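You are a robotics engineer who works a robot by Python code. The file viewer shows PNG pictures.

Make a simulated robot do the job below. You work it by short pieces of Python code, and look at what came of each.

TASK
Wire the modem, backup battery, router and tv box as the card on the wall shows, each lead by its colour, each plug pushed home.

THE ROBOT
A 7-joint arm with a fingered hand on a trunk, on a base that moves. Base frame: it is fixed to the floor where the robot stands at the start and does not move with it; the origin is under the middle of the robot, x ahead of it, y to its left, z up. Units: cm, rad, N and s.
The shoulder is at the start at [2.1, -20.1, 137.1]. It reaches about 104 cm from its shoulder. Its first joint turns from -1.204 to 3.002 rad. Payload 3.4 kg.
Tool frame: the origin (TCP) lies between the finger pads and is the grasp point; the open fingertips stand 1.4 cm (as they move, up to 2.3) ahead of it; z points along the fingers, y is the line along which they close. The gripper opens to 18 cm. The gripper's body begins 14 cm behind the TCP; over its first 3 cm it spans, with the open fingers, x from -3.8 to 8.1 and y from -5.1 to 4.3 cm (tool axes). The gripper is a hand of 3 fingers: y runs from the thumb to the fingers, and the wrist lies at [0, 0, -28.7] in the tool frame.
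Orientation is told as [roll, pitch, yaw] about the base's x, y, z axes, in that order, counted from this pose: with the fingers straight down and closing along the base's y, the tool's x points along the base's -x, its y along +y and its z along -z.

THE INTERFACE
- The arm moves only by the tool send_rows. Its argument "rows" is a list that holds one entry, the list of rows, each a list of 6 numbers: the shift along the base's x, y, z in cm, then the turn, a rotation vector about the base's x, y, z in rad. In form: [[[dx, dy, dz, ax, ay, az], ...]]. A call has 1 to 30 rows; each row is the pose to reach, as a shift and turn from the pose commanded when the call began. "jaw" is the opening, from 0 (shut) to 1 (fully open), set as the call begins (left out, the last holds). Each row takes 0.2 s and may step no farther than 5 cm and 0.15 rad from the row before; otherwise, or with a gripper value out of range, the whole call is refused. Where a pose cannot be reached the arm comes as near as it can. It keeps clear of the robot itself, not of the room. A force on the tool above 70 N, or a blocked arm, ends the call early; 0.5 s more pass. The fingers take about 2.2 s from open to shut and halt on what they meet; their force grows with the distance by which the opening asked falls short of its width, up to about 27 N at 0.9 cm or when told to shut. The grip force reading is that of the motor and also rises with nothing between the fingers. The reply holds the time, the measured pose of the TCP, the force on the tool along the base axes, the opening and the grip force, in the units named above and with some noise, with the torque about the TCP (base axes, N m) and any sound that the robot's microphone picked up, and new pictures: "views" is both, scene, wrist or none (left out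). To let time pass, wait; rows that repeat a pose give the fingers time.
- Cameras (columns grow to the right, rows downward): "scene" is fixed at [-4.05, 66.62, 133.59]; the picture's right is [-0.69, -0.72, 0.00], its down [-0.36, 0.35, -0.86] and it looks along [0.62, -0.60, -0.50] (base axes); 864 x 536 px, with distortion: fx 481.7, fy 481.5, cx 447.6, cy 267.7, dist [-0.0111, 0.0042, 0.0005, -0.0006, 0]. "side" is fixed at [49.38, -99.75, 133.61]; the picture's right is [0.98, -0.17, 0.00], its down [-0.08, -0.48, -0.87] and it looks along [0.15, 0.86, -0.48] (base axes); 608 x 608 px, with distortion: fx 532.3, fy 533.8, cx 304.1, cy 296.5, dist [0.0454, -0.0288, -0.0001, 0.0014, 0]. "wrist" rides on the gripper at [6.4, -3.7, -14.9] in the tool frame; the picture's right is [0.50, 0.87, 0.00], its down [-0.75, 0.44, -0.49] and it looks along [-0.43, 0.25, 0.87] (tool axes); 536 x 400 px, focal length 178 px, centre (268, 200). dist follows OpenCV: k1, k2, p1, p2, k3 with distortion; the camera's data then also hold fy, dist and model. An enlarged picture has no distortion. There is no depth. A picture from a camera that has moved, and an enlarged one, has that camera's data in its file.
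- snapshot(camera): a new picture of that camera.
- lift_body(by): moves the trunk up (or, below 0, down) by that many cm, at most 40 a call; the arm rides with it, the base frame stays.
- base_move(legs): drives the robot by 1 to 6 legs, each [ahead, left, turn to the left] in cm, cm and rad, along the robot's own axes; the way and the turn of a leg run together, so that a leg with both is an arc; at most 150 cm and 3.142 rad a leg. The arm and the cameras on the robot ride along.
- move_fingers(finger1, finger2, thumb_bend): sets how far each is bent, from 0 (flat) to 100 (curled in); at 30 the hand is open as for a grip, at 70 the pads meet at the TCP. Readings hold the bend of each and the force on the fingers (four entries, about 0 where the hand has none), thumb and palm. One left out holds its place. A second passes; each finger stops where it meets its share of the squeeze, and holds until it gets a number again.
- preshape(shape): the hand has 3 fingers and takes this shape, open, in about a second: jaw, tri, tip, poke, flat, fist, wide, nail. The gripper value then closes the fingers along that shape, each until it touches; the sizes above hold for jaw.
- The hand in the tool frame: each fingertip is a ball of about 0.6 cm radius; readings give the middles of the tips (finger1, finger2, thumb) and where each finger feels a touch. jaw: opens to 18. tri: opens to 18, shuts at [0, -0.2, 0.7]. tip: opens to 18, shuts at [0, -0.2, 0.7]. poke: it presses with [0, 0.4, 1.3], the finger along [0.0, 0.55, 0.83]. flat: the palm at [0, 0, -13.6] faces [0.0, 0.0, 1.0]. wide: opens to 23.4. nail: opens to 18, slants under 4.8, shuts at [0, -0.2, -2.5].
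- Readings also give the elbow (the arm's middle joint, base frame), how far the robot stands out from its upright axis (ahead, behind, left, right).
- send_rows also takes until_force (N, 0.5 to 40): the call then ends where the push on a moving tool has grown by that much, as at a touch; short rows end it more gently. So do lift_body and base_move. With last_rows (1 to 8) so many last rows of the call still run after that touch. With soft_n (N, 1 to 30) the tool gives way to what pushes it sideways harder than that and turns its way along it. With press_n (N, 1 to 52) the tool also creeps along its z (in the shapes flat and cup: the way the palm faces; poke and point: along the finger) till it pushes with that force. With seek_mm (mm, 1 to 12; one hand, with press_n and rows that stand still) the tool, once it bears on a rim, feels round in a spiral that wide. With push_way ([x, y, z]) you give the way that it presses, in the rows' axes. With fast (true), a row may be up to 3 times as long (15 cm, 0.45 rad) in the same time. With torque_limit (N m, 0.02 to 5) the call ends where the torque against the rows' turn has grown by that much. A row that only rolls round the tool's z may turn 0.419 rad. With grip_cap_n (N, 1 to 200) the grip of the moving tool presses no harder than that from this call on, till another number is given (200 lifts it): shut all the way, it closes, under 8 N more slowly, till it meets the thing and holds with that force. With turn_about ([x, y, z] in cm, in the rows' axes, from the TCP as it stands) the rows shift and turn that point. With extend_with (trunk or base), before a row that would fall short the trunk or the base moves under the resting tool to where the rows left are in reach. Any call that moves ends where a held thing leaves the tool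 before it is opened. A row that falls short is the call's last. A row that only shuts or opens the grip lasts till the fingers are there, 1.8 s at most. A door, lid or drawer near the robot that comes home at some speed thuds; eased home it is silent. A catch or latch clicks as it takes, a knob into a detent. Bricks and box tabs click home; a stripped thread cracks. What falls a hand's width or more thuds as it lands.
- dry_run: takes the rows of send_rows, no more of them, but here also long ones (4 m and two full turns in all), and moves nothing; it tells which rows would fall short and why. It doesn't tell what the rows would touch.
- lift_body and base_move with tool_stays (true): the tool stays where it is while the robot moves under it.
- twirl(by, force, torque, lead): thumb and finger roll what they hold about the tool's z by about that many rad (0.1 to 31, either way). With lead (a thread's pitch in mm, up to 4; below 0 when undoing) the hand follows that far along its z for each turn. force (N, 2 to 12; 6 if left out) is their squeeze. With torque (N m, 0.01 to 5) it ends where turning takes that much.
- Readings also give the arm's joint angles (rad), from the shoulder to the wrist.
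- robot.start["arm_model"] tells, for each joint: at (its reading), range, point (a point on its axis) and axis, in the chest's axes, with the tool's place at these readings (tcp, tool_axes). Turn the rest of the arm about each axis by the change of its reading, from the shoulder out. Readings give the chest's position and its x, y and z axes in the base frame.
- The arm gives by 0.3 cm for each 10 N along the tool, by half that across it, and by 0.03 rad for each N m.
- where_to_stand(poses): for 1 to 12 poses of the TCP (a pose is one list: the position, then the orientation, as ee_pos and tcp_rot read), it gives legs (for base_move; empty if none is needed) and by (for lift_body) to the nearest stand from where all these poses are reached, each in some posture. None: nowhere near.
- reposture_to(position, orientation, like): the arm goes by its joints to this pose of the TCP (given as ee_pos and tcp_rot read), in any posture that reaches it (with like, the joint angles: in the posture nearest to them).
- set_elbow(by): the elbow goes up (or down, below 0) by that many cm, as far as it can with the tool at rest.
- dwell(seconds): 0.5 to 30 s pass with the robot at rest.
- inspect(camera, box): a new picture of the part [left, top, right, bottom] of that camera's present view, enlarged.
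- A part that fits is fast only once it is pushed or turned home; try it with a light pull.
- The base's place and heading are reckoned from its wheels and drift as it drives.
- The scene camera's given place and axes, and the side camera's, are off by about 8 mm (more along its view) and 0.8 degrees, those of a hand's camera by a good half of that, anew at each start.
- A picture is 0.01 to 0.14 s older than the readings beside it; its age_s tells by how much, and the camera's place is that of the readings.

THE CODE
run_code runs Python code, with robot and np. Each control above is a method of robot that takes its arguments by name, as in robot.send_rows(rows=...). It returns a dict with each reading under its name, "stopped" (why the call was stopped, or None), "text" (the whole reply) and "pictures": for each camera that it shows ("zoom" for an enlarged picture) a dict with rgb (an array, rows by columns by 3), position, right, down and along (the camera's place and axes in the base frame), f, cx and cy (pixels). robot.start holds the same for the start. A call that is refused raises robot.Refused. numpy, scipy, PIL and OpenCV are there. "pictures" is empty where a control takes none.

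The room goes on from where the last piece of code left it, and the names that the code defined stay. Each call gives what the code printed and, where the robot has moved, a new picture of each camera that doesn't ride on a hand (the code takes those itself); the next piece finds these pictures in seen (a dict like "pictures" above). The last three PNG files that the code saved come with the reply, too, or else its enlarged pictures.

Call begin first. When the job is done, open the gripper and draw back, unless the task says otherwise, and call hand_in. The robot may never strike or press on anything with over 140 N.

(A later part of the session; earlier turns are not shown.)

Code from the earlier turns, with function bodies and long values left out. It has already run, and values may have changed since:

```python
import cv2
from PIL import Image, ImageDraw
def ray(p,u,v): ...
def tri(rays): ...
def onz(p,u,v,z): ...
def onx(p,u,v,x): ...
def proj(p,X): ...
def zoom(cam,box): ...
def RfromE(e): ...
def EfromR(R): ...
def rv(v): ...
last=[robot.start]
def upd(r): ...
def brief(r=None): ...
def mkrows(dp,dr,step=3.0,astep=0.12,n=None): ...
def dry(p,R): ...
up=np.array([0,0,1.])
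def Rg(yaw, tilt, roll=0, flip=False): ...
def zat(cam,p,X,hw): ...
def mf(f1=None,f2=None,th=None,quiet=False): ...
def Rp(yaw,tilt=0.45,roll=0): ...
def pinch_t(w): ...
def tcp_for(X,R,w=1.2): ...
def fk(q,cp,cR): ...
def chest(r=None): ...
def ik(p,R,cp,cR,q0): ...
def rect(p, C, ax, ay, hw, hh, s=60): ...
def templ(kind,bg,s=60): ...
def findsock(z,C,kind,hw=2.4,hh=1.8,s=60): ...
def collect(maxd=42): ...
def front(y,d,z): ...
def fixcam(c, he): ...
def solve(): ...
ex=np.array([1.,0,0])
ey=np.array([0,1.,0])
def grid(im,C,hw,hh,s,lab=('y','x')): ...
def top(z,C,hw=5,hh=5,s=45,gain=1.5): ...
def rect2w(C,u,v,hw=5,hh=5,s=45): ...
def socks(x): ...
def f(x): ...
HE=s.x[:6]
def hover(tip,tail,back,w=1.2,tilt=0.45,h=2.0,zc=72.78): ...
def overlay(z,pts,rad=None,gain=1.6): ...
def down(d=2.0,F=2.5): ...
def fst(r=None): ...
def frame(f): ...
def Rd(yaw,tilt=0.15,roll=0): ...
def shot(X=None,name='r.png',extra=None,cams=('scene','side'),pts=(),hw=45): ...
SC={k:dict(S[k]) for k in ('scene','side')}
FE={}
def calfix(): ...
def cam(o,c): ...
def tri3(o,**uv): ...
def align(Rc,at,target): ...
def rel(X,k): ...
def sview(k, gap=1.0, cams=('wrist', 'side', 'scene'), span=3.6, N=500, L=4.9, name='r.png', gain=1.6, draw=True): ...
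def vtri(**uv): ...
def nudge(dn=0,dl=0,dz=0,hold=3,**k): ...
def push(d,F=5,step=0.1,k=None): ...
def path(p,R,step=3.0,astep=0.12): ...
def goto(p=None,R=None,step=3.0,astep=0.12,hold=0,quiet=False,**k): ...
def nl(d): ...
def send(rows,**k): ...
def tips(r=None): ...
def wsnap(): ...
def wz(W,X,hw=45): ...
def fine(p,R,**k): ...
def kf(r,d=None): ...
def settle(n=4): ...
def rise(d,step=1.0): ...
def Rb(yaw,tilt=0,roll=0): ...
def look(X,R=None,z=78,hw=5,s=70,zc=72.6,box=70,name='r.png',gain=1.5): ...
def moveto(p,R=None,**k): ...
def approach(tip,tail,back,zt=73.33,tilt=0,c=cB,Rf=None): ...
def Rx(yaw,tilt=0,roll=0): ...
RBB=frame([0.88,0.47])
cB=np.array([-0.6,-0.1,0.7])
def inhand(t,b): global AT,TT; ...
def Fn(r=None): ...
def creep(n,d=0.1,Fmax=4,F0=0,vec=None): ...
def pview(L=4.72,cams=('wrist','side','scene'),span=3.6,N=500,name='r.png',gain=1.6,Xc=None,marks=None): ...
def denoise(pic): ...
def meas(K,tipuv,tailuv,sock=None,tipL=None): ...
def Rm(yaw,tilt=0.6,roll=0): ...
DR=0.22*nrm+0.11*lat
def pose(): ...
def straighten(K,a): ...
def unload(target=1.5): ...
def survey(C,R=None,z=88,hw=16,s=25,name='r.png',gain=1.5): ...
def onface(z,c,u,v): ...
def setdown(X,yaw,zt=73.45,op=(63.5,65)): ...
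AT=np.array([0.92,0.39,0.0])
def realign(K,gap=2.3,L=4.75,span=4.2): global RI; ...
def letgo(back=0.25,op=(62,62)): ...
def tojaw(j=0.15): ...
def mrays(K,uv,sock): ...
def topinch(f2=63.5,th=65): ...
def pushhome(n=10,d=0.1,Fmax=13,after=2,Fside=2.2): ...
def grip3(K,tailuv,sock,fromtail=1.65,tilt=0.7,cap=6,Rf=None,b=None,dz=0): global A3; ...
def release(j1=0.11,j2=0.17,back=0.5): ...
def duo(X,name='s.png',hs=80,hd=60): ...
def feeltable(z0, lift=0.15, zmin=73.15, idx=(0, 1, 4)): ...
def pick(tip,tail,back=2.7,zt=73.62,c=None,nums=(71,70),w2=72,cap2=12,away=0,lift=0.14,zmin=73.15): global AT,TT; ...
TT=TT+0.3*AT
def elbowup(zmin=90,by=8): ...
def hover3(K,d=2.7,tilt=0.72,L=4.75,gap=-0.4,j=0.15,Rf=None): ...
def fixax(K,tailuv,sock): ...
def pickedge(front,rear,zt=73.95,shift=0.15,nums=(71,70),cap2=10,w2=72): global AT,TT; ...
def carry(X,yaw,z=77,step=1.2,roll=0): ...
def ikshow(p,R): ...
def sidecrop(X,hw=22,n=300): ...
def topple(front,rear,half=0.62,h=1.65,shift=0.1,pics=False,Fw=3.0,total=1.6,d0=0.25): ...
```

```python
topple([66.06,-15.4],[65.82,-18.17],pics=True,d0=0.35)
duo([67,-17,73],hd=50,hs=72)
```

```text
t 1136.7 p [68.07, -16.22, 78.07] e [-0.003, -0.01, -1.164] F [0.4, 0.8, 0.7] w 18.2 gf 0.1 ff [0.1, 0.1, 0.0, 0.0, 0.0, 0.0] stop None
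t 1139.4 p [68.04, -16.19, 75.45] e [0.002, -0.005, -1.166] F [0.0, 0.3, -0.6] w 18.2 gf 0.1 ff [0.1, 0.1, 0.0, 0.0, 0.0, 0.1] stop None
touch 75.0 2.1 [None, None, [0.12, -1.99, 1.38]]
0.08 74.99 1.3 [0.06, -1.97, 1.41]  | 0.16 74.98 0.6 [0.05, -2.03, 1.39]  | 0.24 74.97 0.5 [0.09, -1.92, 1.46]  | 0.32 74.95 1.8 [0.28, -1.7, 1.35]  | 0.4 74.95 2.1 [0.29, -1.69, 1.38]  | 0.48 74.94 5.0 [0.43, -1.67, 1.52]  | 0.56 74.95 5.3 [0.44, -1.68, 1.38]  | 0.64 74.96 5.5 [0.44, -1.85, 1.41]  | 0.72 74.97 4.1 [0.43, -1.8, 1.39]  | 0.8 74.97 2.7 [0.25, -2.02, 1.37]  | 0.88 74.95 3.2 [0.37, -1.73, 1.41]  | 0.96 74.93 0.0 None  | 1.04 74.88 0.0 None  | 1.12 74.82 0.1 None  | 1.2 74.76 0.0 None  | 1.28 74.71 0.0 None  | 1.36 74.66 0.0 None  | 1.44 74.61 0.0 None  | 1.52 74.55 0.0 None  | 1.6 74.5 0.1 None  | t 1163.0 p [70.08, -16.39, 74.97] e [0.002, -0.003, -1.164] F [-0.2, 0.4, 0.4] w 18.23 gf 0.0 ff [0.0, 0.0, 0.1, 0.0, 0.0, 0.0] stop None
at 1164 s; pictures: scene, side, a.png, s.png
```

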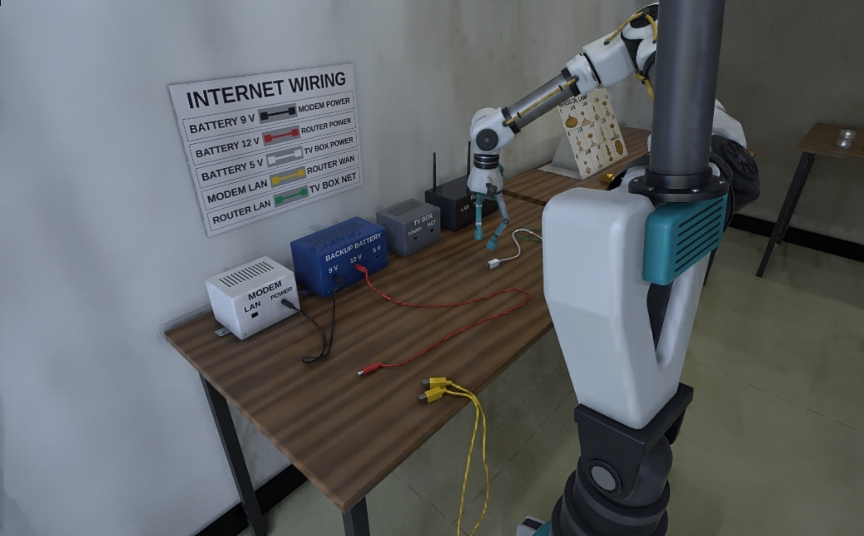

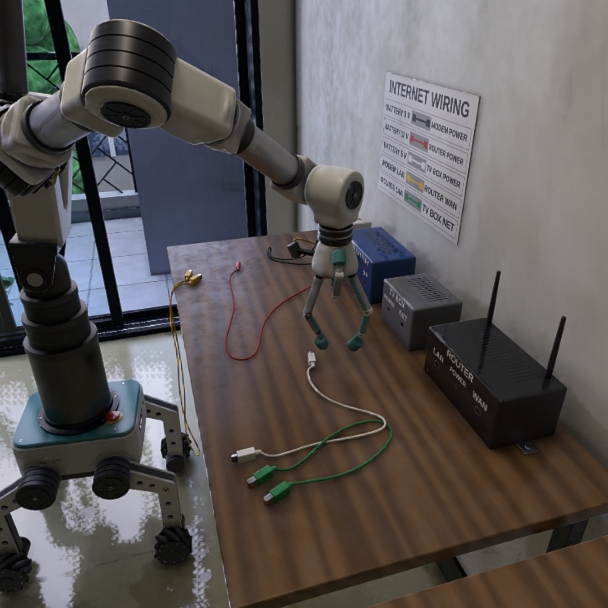

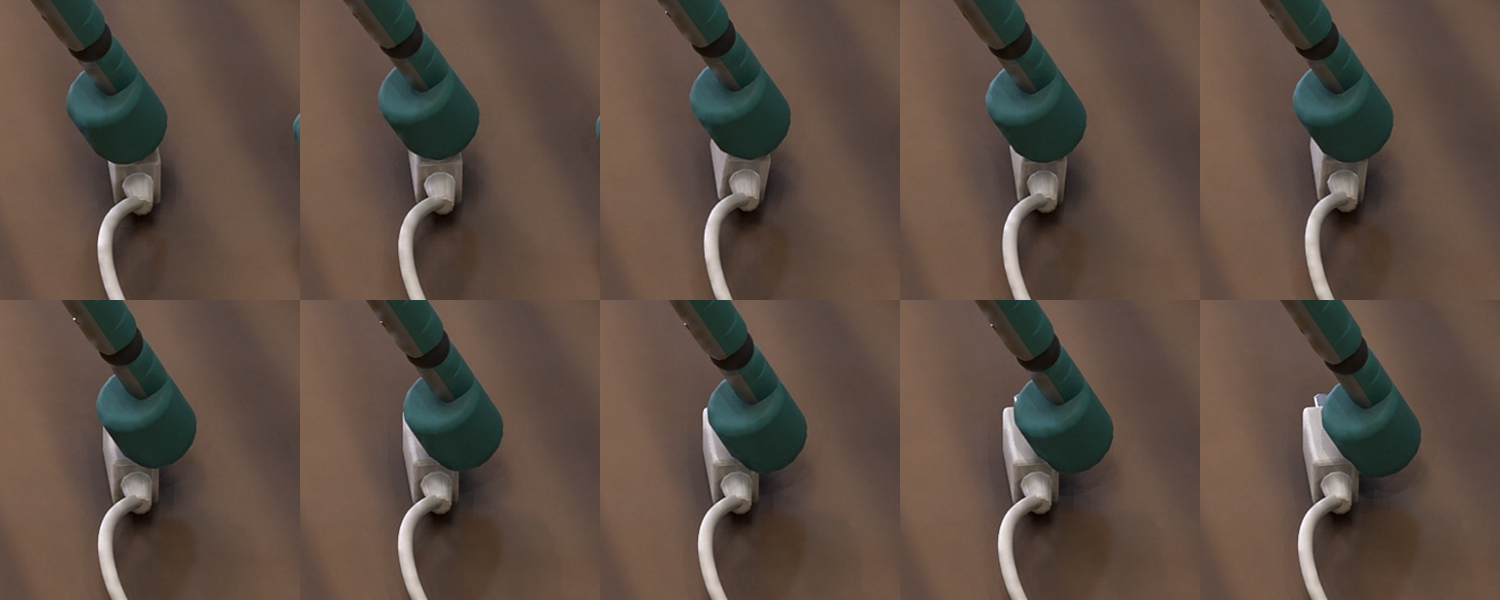

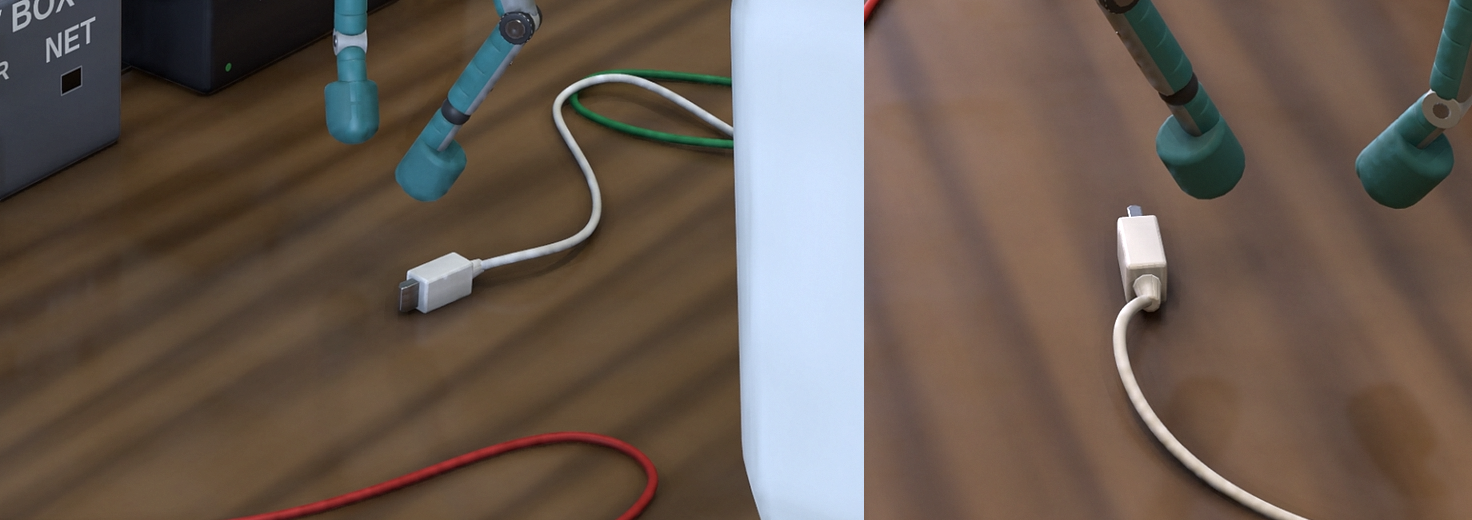

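```python
zz,C,im=look([66.0,-17],Rb(1.57),z=79,zc=73.65,name=None)
def findrect(zz,C,col,zc=73.65,hw=4.0,s=70,Lb=2.75,Wb=1.28,yaw0=None,dy=0.6):
    # fit the top face of a flat plug's body by template search
    C=np.array([C[0],C[1],zc]);im=rect(fixcam(zz,HE),C,-ey,ex,hw,hw,s).astype(np.float32)
    r_,g_,b_=im[...,0],im[...,1],im[...,2]
    if col=='white': m=(np.minimum(np.minimum(r_,g_),b_)>110)
    elif col=='green': m=(g_>1.25*r_)&(g_>1.15*b_)&(g_>30)
    elif col=='yellow': m=(r_>2.2*b_)&(g_>1.8*b_)&(g_>0.7*r_)&(g_>60)
    else: m=(r_>1.8*g_)&(r_>70)
    m=cv2.morphologyEx(m.astype(np.uint8),cv2.MORPH_OPEN,cv2.getStructuringElement(cv2.MORPH_ELLIPSE,(int(1.0*s),int(1.0*s))))
    n,lab,st,cen=cv2.connectedComponentsWithStats(m);j=1+np.argmin([np.hypot(*(cen[i]-hw*s)) for i in range(1,n)])
    pts=np.argwhere(lab==j)[:,::-1].astype(np.float32);(cx,cy),(w,h),ang=cv2.minAreaRect(pts)
    if w<h: w,h,ang=h,w,ang+90
    du,dv=np.cos(np.radians(ang)),np.sin(np.radians(ang));a=np.array([-dv,-du])
    if yaw0 is not None and a@[np.cos(yaw0),np.sin(yaw0)]<0: a=-a
    c=np.array([C[0]+hw-cy/s,C[1]+hw-cx/s]);print('body',c,'len',round(w/s,2),'wid',round(h/s,2),'yaw',round(float(np.arctan2(a[1],a[0])),3))
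    return c+a*w/s/2,c-a*w/s/2
def topple(front,rear,half=0.62,h=1.65,shift=0.1,pics=False,Fw=3.0,total=1.5,d0=0.25,d=0.15,co=0.0):
    f=np.array([front[0],front[1],0.]);b=np.array([rear[0],rear[1],0.]);a=(f-b)/np.linalg.norm(f-b);yaw=np.arctan2(a[1],a[0])
    R=Rb(yaw);s=np.cross(up,a)
    tb=np.array(last[0]['fingertips'][2])+[0,0,0.7];c=(f+b)/2-shift*a
    P=lambda ss,zz:c+ss*s+np.array([0,0,72.0+zz])-R@tb
    moveto(P(half-d0,h+3),R);settle(2);moveto(P(half-d0,h+0.2),R,step=0.6)
    for i in range(16):
        r=send([[0,0,-0.04,0,0,0]]*2);ff=r['finger forces'][4]
        if ff>2: break
    print('touch',round(pose()[0][2],2),ff,r.get('touch'));ims=[]
    assert ff>0.8
    ss=0;i=0
    while ss<total-1e-6:
        slope=np.interp(ss,[0,0.4,0.75,1.05,1.35],[-0.02,-0.1,-0.2,-0.33,-0.45])
        dz=slope*d+np.clip(0.008*(ff-Fw),-0.03,0.02)
        w=-a*co*d/total;piv=pose()[1]@(tb-[0,0,0.7]);dp=d*s+[0,0,dz]+piv-rv(w)@piv
        r=send([list(map(float,np.r_[dp,w]))]*2);ff=r['finger forces'][4];ss+=d;i+=1
        print(round(ss,2),round(pose()[0][2],2),ff,r.get('touch',[0,0,0])[2] if r.get('touch') else None,r['stopped'] or '',end=' | ')
        if pics: ims.append(sidecrop(c+s*0.8+[0,0,73.2]))
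    moveto(pose()[0]+0.6*s+[0,0,1.0],None,step=0.4);rise(2.5)
    if pics: Image.fromarray(np.vstack([np.hstack(ims[:5]),np.hstack(ims[5:10])])).save('a.png')
fr,re_=findrect(zz,C,'white',yaw0=1.57)
topple(fr,re_,pics=True,d0=0.3)
duo([66,-17,73],hd=50,hs=72)
```

```text
t 1168.2 p [71.31, -20.08, 79.11] e [0.003, 0.004, -1.083] F [0.5, -0.7, 0.0] w 18.23 gf 0.0 ff [0.0, 0.1, 0.1, 0.0, 0.0, 0.0] stop None
body [ 65.89 -16.71] len 2.79 wid 1.29 yaw 1.502
t 1169.2 p [67.45, -15.91, 78.31] e [0.004, -0.001, -1.146] F [0.3, -0.8, 0.1] w 18.23 gf 0.1 ff [0.0, 0.0, 0.0, 0.0, 0.1, 0.1] stop None
t 1172.2 p [67.5, -15.91, 75.32] e [-0.008, -0.003, -1.148] F [-0.2, 0.0, -1.2] w 18.23 gf 0.1 ff [0.0, 0.0, 0.0, 0.0, 0.1, 0.1] stop None
touch 74.95 4.2 [None, None, [-0.03, -1.93, 1.46]]
0.15 74.95 2.5 [-0.36, -2.12, 1.37]  | 0.3 74.95 2.1 [-0.39, -2.04, 1.42]  | 0.45 74.94 2.5 [-0.42, -2.0, 1.33]  | 0.6 74.91 3.9 [-0.47, -1.95, 1.38]  | 0.75 74.89 0.1 None  | 0.9 74.82 0.0 None  | 1.05 74.77 0.1 None  | 1.2 74.7 0.0 None  | 1.35 74.6 0.0 None  | 1.5 74.51 0.1 None  | t 1188.6 p [65.22, -15.71, 75.63] e [-0.006, -0.002, -1.146] F [-0.2, 0.0, 0.0] w 18.19 gf 0.1 ff [0.0, 0.0, 0.0, 0.0, 0.0, 0.1] stop None
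at 1190 s; pictures: scene, side, a.png, s.png
```

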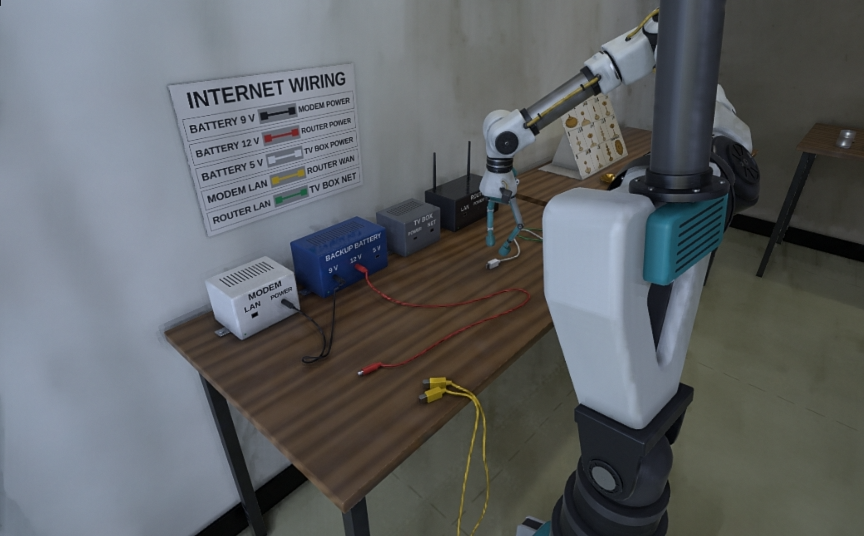

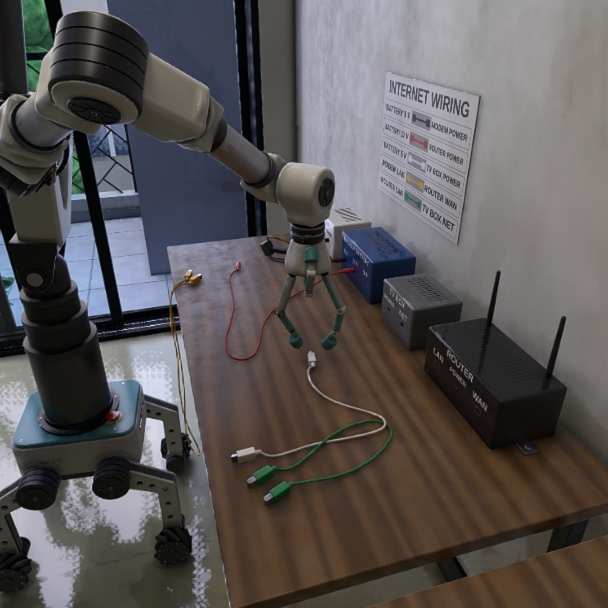

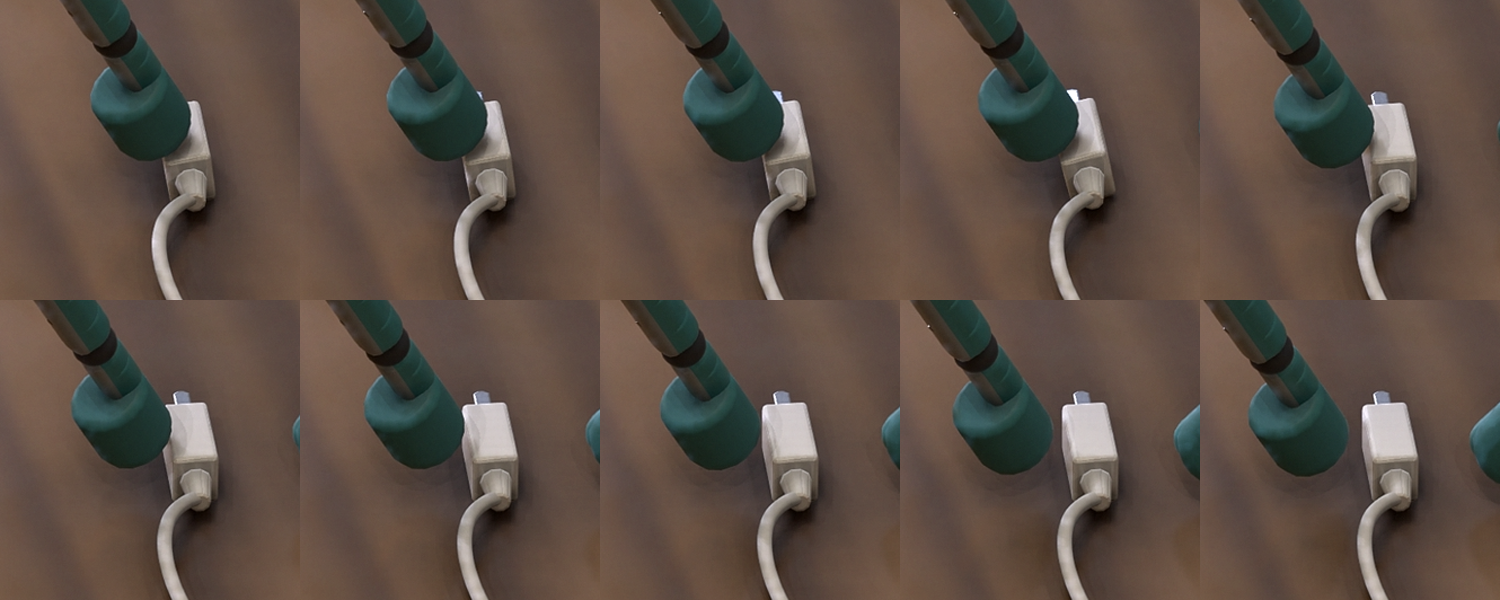

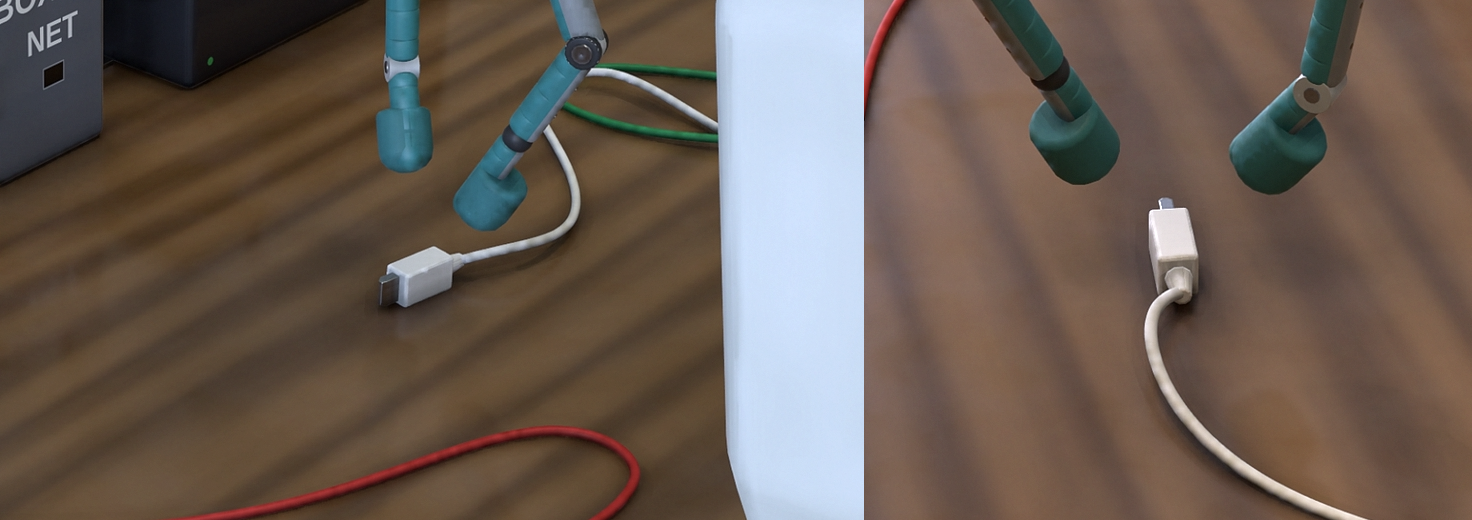

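```python
mf(None,66,61,quiet=True)
zz,C,im=look([66.0,-17],Rb(1.57),z=79,zc=73.65,name=None)
fr,re_=findrect(zz,C,'white',yaw0=1.57)
cR_=np.array([-0.15,-0.9,0.7])
G,R,p=approach(fr,re_,1.45,zt=73.68,c=cR_,Rf=Rx);fst()
feeltable(73.68,0.13);fst()
ims=[];Xc=np.r_[(fr+re_)/2,73.3]
mf(None,70,63.5,quiet=True);fst();ims.append(sidecrop(Xc))
for f2 in (72,74,76,78):
    mf(None,f2,None,quiet=True);fst();ims.append(sidecrop(Xc))
Image.fromarray(np.hstack(ims)).save('a.png')
```

```text
t 1195.1 p [71.16, -20.08, 79.01] e [0.004, 0.0, -1.084] F [-0.1, 0.4, -0.7] w 18.19 gf 0.0 ff [0.1, 0.0, 0.0, 0.1, 0.0, 0.0] stop None
body [ 65.84 -16.6 ] len 2.8 wid 1.29 yaw 1.505
t 1200.1 p [66.97, -16.45, 73.63] e [0.0, 0.007, -1.642] F [0.4, -0.7, -0.2] w 18.19 gf 0.0 ff [0.1, 0.0, 0.0, 0.0, 0.0, 0.1] stop None
   [100.0, 66.0, 61.0] [[-2.64, -1.33, -18.73], [-1.38, 0.79, 0.68], [-0.05, -2.63, 0.68]] [0.1, 0.0, 0.0, 0.0, 0.0, 0.1] None F [0.4, -0.7, -0.2] [66.97, -16.45, 73.63]
  table felt at 73.38 2.6 [None, [-1.4, 0.72, 1.51], [-0.27, -2.75, 1.48]]
   [100.0, 66.0, 61.0] [[-2.64, -1.33, -18.73], [-1.33, 0.75, 0.77], [-0.05, -2.63, 0.68]] [0.0, 0.0, 0.0, 0.0, 0.0, 0.1] None F [0.1, 0.4, 1.0] [66.86, -16.46, 73.47]
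   [100.0, 70.0, 63.0] [[-2.64, -1.33, -18.73], [-0.42, 0.35, 0.73], [0.0, -2.29, 0.67]] [0.1, 0.3, 0.0, 0.0, 0.1, 0.0] None F [-0.8, -0.6, -0.2] [66.86, -16.47, 73.47]
   [100.0, 72.0, 63.0] [[-2.64, -1.33, -18.73], [0.01, 0.0, 0.39], [0.02, -2.13, 0.68]] [0.0, 3.0, 0.1, 0.1, 3.0, 0.0] [None, [-0.12, -0.4, 0.61], [-0.01, -1.67, 0.73]] F [0.1, -0.5, 0.1] [66.87, -16.47, 73.47]
   [100.0, 74.0, 63.0] [[-2.64, -1.33, -18.73], [0.42, -0.07, -0.14], [-0.05, -2.3, 0.84]] [0.0, 2.5, 0.1, 0.0, 2.7, 0.0] [None, [0.35, -0.59, 0.54], [0.08, -1.87, 0.58]] F [0.1, 1.0, -0.4] [66.87, -16.47, 73.47]
   [100.0, 78.0, 64.0] [[-2.64, -1.33, -18.73], [1.45, -0.73, -0.85], [0.0, -2.04, 0.73]] [0.0, 3.6, 0.0, 0.1, 3.7, 0.1] [None, [0.92, -1.02, -0.45], [0.18, -2.05, 0.13]] F [-0.6, 0.1, 0.0] [66.87, -16.47, 73.47]
   [100.0, 78.0, 64.0] [[-2.64, -1.33, -18.73], [1.58, -0.78, -0.85], [0.04, -2.11, 0.82]] [0.0, 1.6, 0.0, 0.0, 1.6, 0.1] [None, [0.82, -0.99, -0.48], [0.25, -1.92, 0.33]] F [0.1, 0.3, 0.3] [66.87, -16.47, 73.47]
at 1210 s; pictures: scene, side, a.png
```

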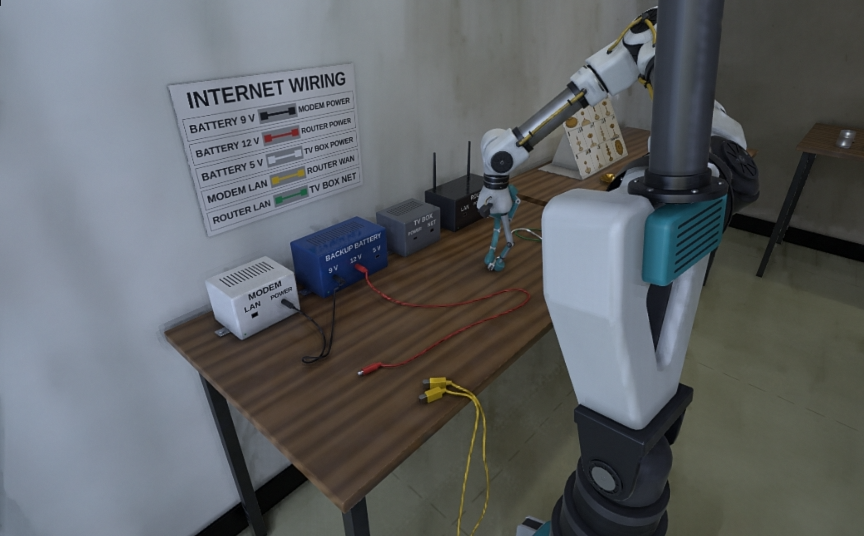

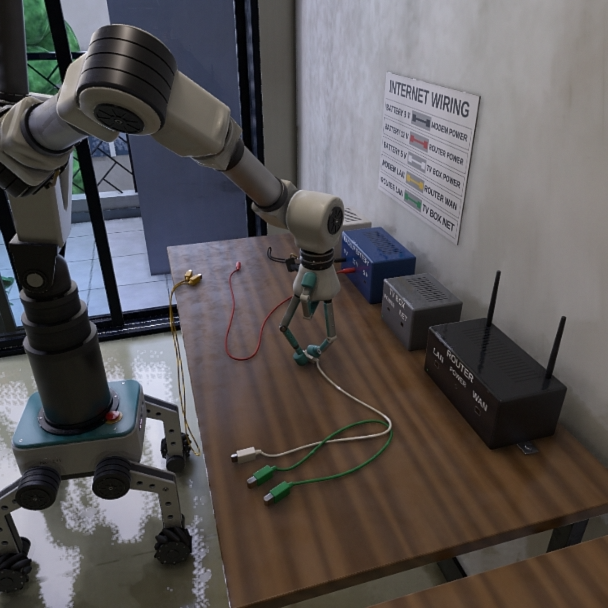

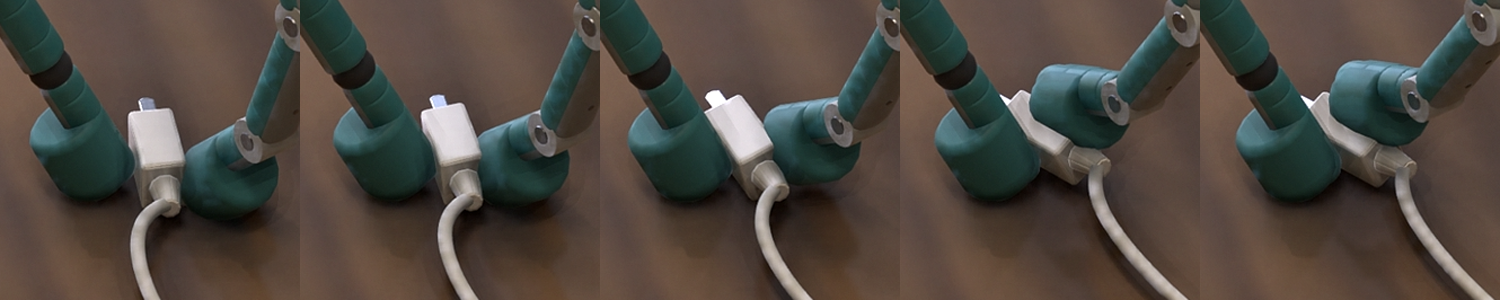

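```python
pview(Xc=Xc,marks=[],name='a.png')
ims=[]
for th in (62,60,57):
    mf(None,None,th,quiet=True);fst();ims.append(sidecrop(Xc))
rise(3.5);ims.append(sidecrop(Xc))
Image.fromarray(np.hstack(ims)).save('r.png')
duo([66,-17,73],hd=50,hs=72)
```

```text
[100.0, 78.0, 62.0] [[-2.64, -1.33, -18.73], [1.42, -0.8, -0.86], [-0.01, -2.46, 0.72]] [0.0, 0.1, 0.0, 0.0, 0.1, 0.0] None F [-0.7, 0.7, -0.3] [66.87, -16.47, 73.47]
   [100.0, 78.0, 60.0] [[-2.64, -1.33, -18.73], [1.42, -0.8, -0.86], [-0.03, -2.77, 0.71]] [0.0, 0.0, 0.0, 0.0, 0.1, 0.1] None F [-0.2, 0.1, 0.2] [66.87, -16.47, 73.47]
   [100.0, 78.0, 56.0] [[-2.64, -1.33, -18.73], [1.42, -0.8, -0.86], [-0.03, -3.81, 0.67]] [0.1, 0.0, 0.0, 0.0, 0.0, 0.1] None F [0.9, 0.2, -1.2] [66.87, -16.47, 73.47]
at 1214 s; pictures: scene, side, a.png, r.png, s.png
```

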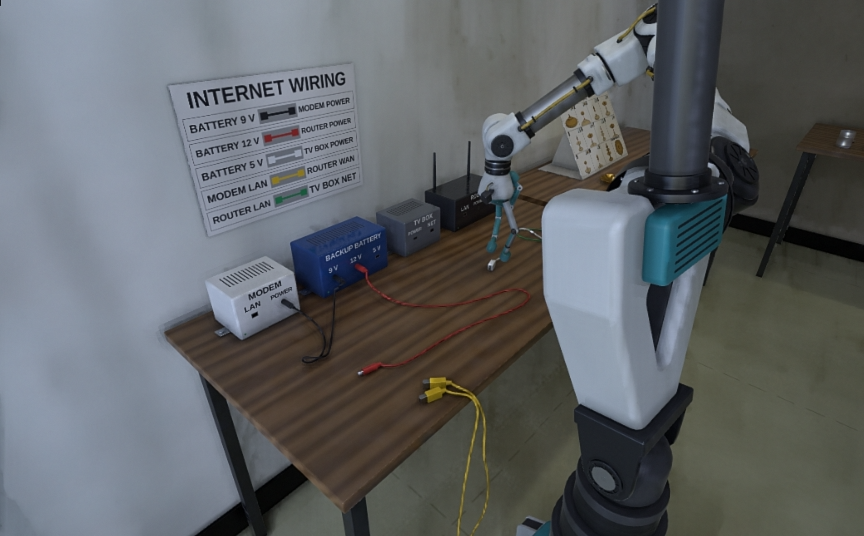

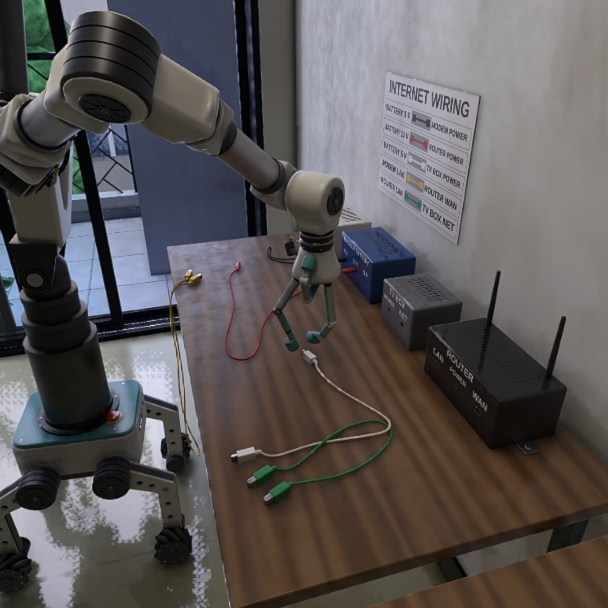

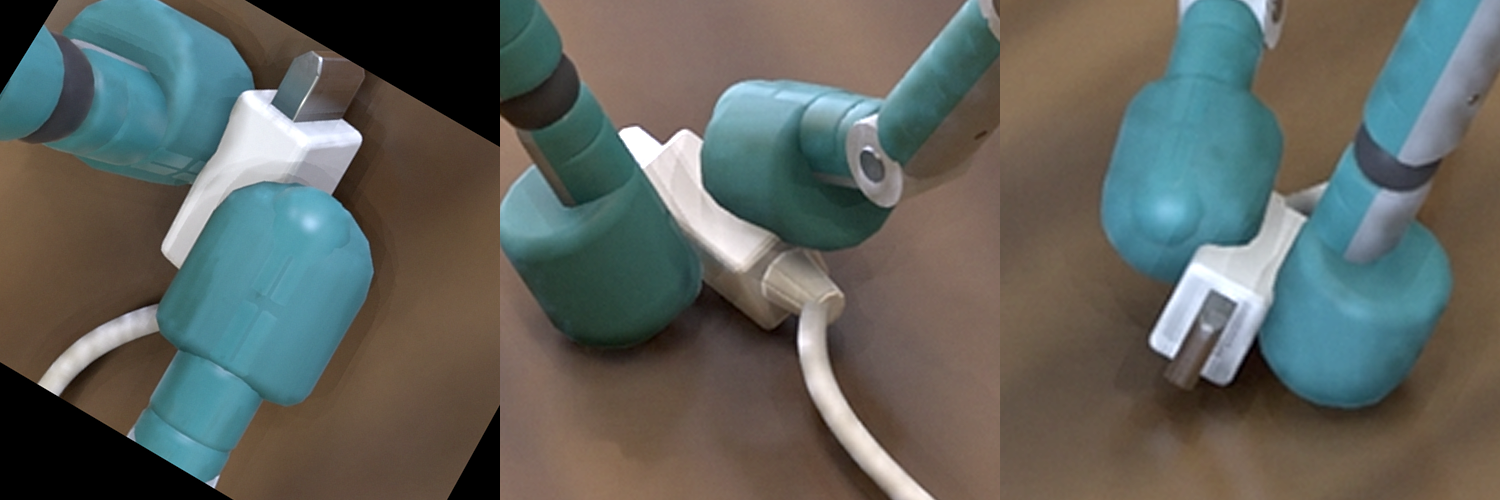

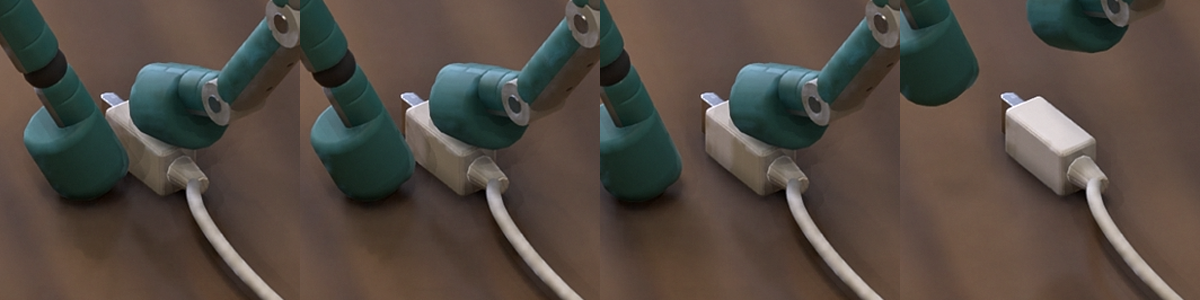

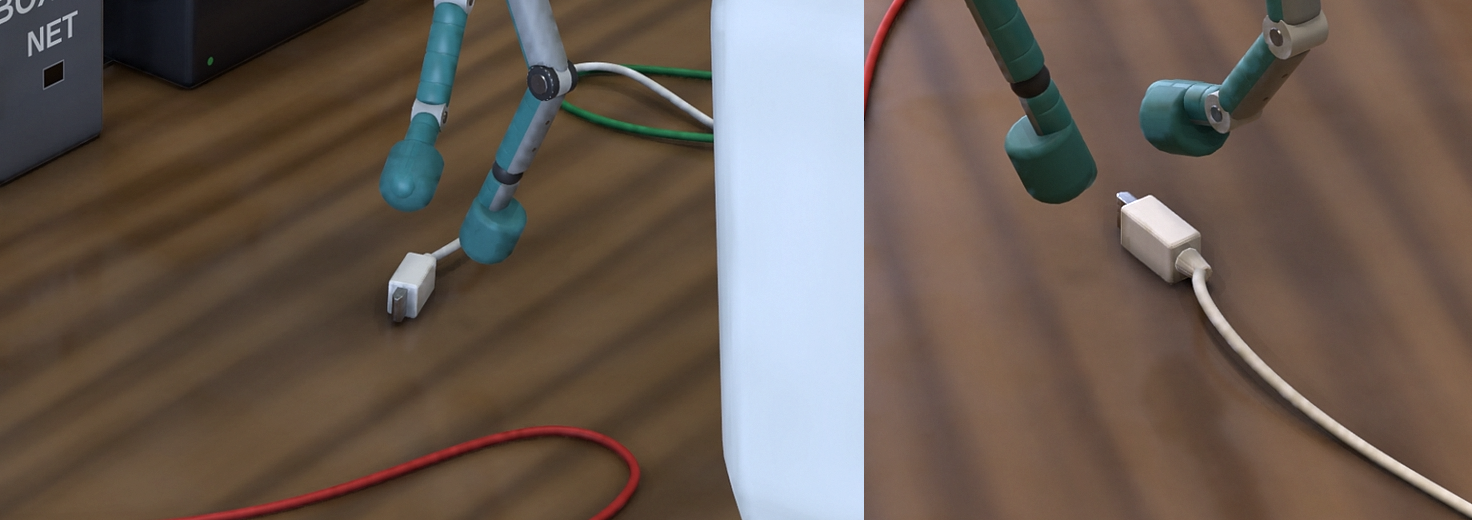

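```python
mf(None,63.5,65,quiet=True);mf(None,63.5,65,quiet=True);fst()
zz,C,im=look([66.0,-16.5],Rb(2.0),z=79,zc=73.65)
fr,re_=findrect(zz,C,'white',yaw0=2.1)
def Rlay(psi,gam,beta,phi=-np.pi/2): return rv([0,0,psi])@rv([0,gam,0])@rv([phi,0,0])@rv([0,-beta,0])@RBB
a=fr-re_;yaw=np.arctan2(a[1],a[0])
ikshow([66,-16.5,73.5],Rb(yaw,0.75))
for psi in (0.5,0.9,1.3):
    R=Rlay(psi,0.96,0.75);print(psi,R[:,2]);ikshow([68,-14,75],R)
```

```text
[100.0, 63.0, 65.0] [[-2.64, -1.33, -18.73], [-1.89, 1.06, 0.79], [0.01, -1.81, 0.7]] [0.0, 0.0, 0.1, 0.0, 0.0, 0.0] None F [-0.4, -0.7, 0.6] [66.89, -16.58, 76.94]
t 1221.7 p [71.92, -16.95, 79.01] e [0.003, 0.005, -0.655] F [0.6, -0.3, -0.1] w 18.14 gf 0.2 ff [0.0, 0.1, 0.1, 0.0, 0.0, 0.0] stop None
body [ 65.69 -15.83] len 2.79 wid 1.28 yaw 2.012
[-1.12  2.33  0.61  1.15  2.83 -1.38 -1.14] 0.29 elbow [ 45.24 -28.05 115.98] wrist [ 74.3  -33.93  94.77]
0.5 [ 0.69 -0.45 -0.56]
[-1.09  2.41  0.3   2.36  0.24 -1.54  1.39] 0.0 elbow [ 46.65 -26.29 117.01] wrist [48.28 -0.82 91.05]
0.9 [ 0.82 -0.15 -0.56]
[-1.05  2.01  0.24  2.32 -0.28 -1.16  0.98] 0.0 elbow [ 34.81 -35.87 113.73] wrist [44.77 -9.61 91.05]
1.3 [ 0.81  0.18 -0.56]
[-1.12  1.61  0.47  2.17 -0.5  -0.49  0.59] 0.0 elbow [ 21.51 -39.68 108.95] wrist [ 44.96 -19.07  91.04]
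at 1222 s; pictures: scene, side, r.png
```

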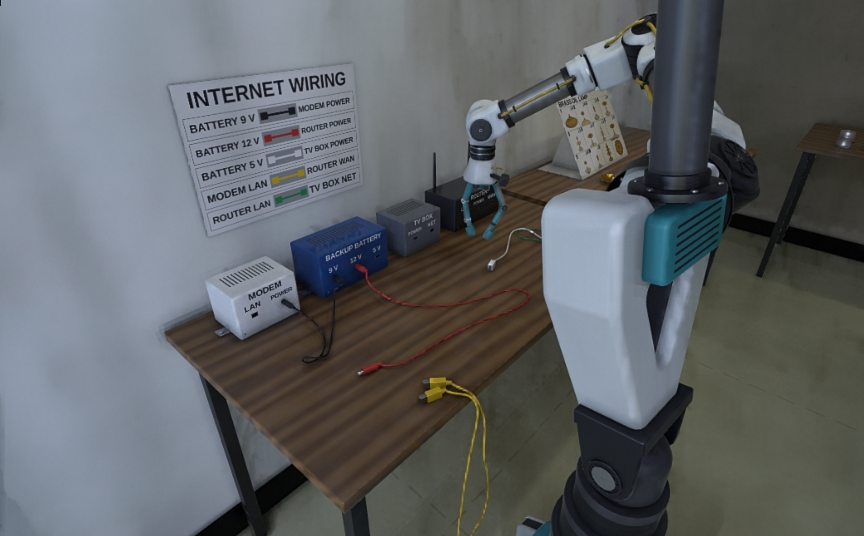

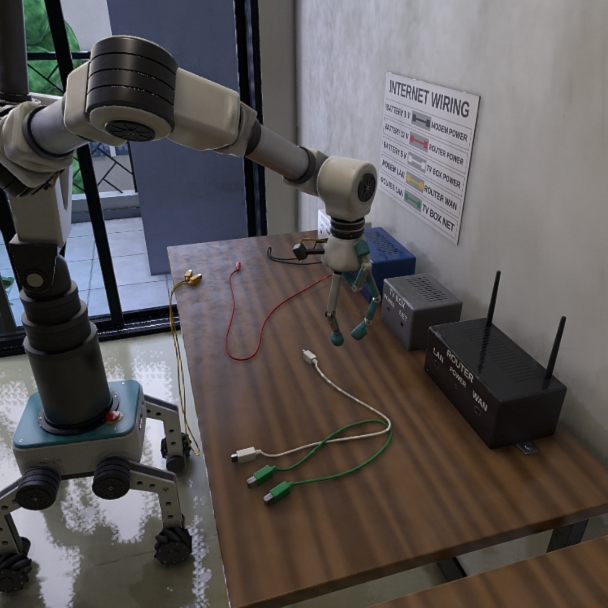

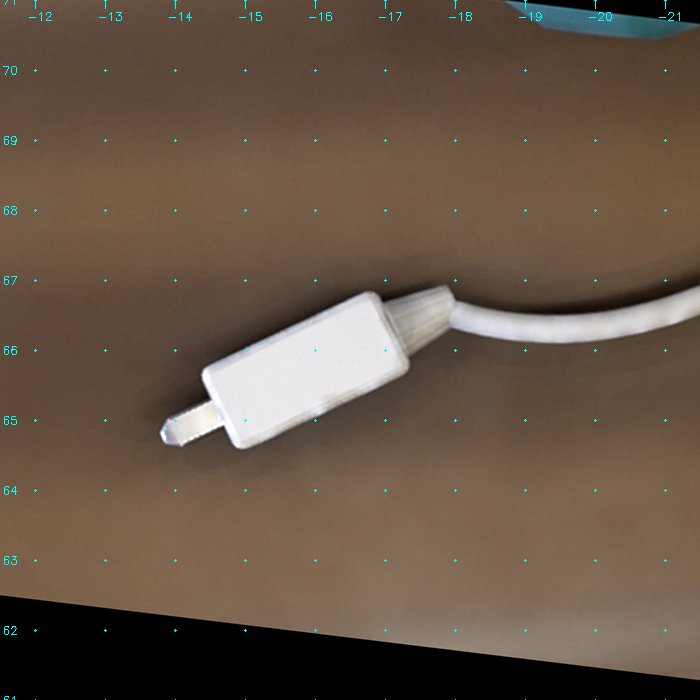

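```python
print(last[0]['joint angles'],last[0]['elbow'])
moveto([62,-18,92],Rb(2.0))
print(last[0]['joint angles'],last[0]['elbow'])
def qstd(p,R,q0=(1.7,1.1,-1.6,1.9,1.6,-1.4,0.0)):
    r=last[0];cp=np.array(r['chest position']);cR=np.array(r['chest axes']).T;best=None
    for q7 in (-2,0,2):
        q=np.array(q0,float);q[6]=q7;q,e=ik(np.array(p)+DR,R,cp,cR,q)
        if best is None or e<best[1]-0.05: best=(q,e)
    _,_,pts=fk(best[0],cp,cR);print(best[0],round(best[1],2),'elbow',pts[3],'wrist',pts[5]);return best[0]
q=qstd([62,-18,92],Rb(2.0));qstd([66,-16.5,73.5],Rb(2.01,0.75));qstd([68,-14,75],Rlay(1.0,0.96,0.75))
```

```text
[-0.777, 2.309, 0.614, 1.806, 1.904, -1.056, -0.234] [40.86, -28.6, 124.68]
t 1223.6 p [62.22, -18.1, 92.01] e [0.0, -0.004, -0.645] F [0.8, 0.3, -0.2] w 18.14 gf 0.0 ff [0.0, 0.0, 0.1, 0.0, 0.0, 0.0] stop None
[-0.321, 2.098, 0.548, 2.105, 1.963, -1.34, -0.175] [29.56, -33.85, 128.0]
[ 1.95  1.28 -1.54  2.1   1.75 -1.74 -0.08] 0.0 elbow [ 31.55 -37.2  114.06] wrist [ 62.21 -17.87 120.72]
[ 1.47  1.03 -1.47  1.23  2.21 -1.61 -0.78] 0.0 elbow [ 39.4  -32.75 105.18] wrist [ 74.53 -34.09  94.51]
[ 1.02  1.41 -1.69  2.3  -0.29 -0.98  0.52] 0.0 elbow [ 24.38 -38.77 104.54] wrist [ 44.46 -11.97  91.04]
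at 1224 s; pictures: scene, side
```

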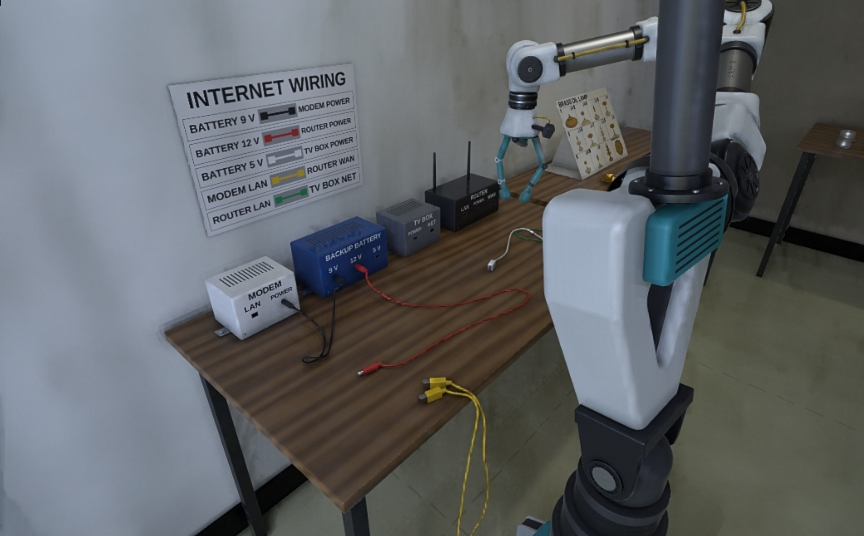

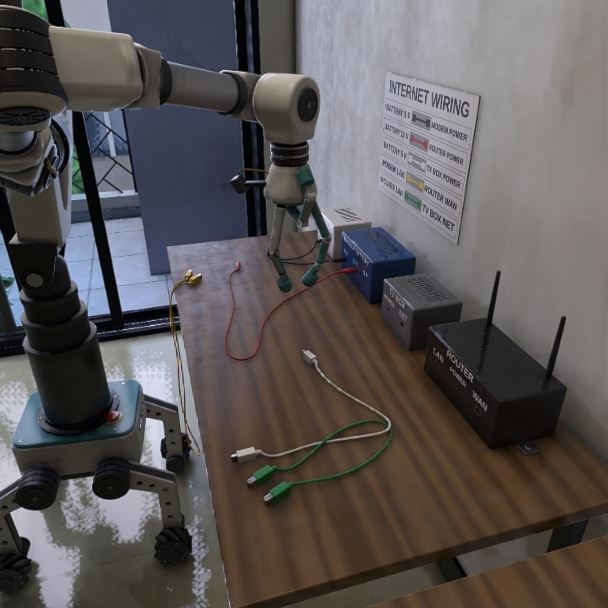

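```python
def repost(p,R,q=None,do=True,zmin=84):
    if q is None: q=qstd(p,R)
    r=last[0];cp=np.array(r['chest position']);cR=np.array(r['chest axes']).T;q0=np.array(r['joint angles'])
    P=np.array([fk(q0+(q-q0)*s,cp,cR)[0] for s in np.linspace(0,1,11)]);print('path min',P.min(0),'max',P.max(0))
    if do and P[:,2].min()>zmin and P[:,0].max()<76:
        r=upd(robot.reposture_to(position=list(map(float,np.array(p)+DR)),orientation=list(map(float,EfromR(R))),like=list(map(float,q))));kf(r);brief();print(r['joint angles'],r['elbow'])
    else: print('not done')
repost([62,-18,92],Rb(2.0),q)
```

```text
path min [ 55.39 -28.77  87.99] max [ 62.21 -17.15  93.65]
t 1229.1 p [62.4, -17.93, 92.09] e [0.001, -0.002, -0.652] F [0.2, -0.8, -0.7] w 18.14 gf 0.1 ff [0.0, 0.0, 0.0, 0.1, 0.2, 0.0] stop None
[1.93, 1.267, -1.48, 2.115, 1.756, -1.772, -0.056] [32.0, -37.35, 113.31]
at 1229 s; pictures: scene, side
```

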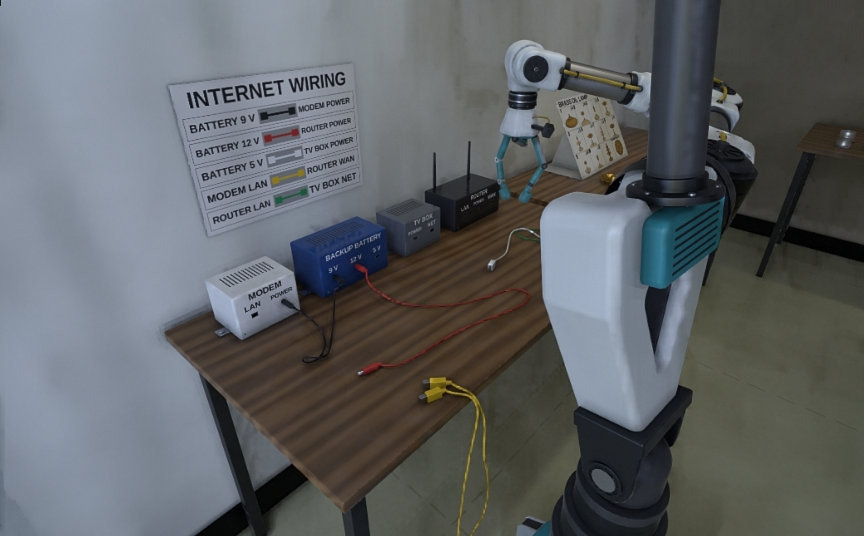

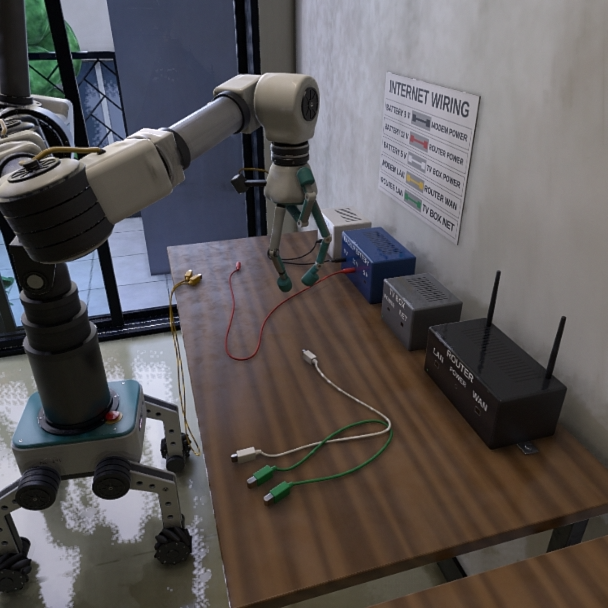

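```python
def picklean(front,rear,beta=0.75,fromrear=0.7,tipL=0.92,h=1.65,lift=0.12,nums=(71,70)):
    global TT,AT,WT,BETA
    send([[0]*6],grip_cap_n=6)
    f=np.array([front[0],front[1],0.]);b=np.array([rear[0],rear[1],0.]);a=(f-b)/np.linalg.norm(f-b);yaw=np.arctan2(a[1],a[0]);R=Rb(yaw,beta)
    G=b+fromrear*a;G[2]=73.5
    moveto(G-R@cB+[0,0,5],R);settle(2);moveto(G-R@cB+[0,0,1],R,step=1);moveto(G-R@cB,R,step=0.3)
    feeltable(0,lift,zmin=pose()[0][2]-0.7);print('pinch height',(pose()[0]+R@cB)[2]-72)
    mf(None,*nums,quiet=True);upd(robot.dwell(seconds=1));fst()
    p,Rn=pose();tip=f+tipL*a+[0,0,72+h/2];TT=Rn.T@(tip-p);AT=Rn.T@a;WT=Rn.T@(-up);BETA=beta
    moveto(pose()[0]+[0,0,1.0],None,step=0.3);fst()
    assert last[0]['finger forces'][1]>0.8,'nothing held'
    send([[0]*6]*2,grip_cap_n=10);mf(None,72,None,quiet=True);fst()
picklean(fr,re_)
moveto(pose()[0]+[0,0,4],None,step=1)
pview()
```

```text
t 1231.4 p [65.94, -16.38, 79.18] e [0.415, 0.647, -0.496] F [0.4, 0.1, 0.1] w 18.14 gf 0.1 ff [0.1, 0.0, 0.0, 0.0, 0.0, 0.1] stop None
t 1234.0 p [65.96, -16.42, 75.55] e [0.414, 0.646, -0.499] F [0.1, 0.3, 0.1] w 18.14 gf 0.0 ff [0.0, 0.1, 0.0, 0.0, 0.1, 0.0] stop None
t 1235.2 p [66.09, -16.48, 74.42] e [0.414, 0.646, -0.501] F [-0.7, 0.3, -0.5] w 18.14 gf 0.0 ff [0.0, 0.1, 0.1, 0.1, 0.1, 0.1] stop None
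  table felt at 74.07 0.7 [None, [-2.14, 0.77, 1.44], None]
pinch height 1.3093739852518382
   [100.0, 66.0, 69.0] [[-2.64, -1.33, -18.73], [-1.2, 0.91, 0.84], [0.01, -0.88, 0.75]] [0.1, 4.0, 0.0, 0.1, 3.9, 0.0] [None, [-0.98, 0.66, 0.78], [-0.12, -0.48, 0.75]] F [0.0, -0.2, 0.2] [66.02, -16.41, 74.27]
t 1242.7 p [66.0, -16.44, 75.18] e [0.414, 0.646, -0.501] F [0.0, 0.0, -0.2] w 18.18 gf 4.1 ff [0.0, 4.0, 0.1, 0.0, 4.1, 0.1] stop None
   [100.0, 66.0, 69.0] [[-2.64, -1.33, -18.73], [-1.2, 0.91, 0.84], [0.01, -0.88, 0.75]] [0.0, 4.0, 0.1, 0.0, 4.1, 0.1] [None, [-0.94, 0.53, 0.87], [-0.17, -0.48, 0.87]] F [0.0, 0.0, -0.2] [66.0, -16.44, 75.18]
   [100.0, 66.0, 70.0] [[-2.64, -1.33, -18.73], [-1.26, 0.89, 0.81], [-0.06, -0.78, 0.67]] [0.1, 5.4, 0.1, 0.1, 5.4, 0.0] [None, [-1.15, 0.5, 0.87], [-0.32, -0.48, 0.8]] F [-0.2, -0.2, -0.3] [66.0, -16.44, 75.17]
t 1245.8 p [66.0, -16.52, 79.1] e [0.414, 0.646, -0.501] F [0.1, 0.1, 0.4] w 18.18 gf 5.6 ff [0.0, 5.4, 0.1, 0.0, 5.3, 0.1] stop None
at 1246 s; pictures: scene, side, r.png
```

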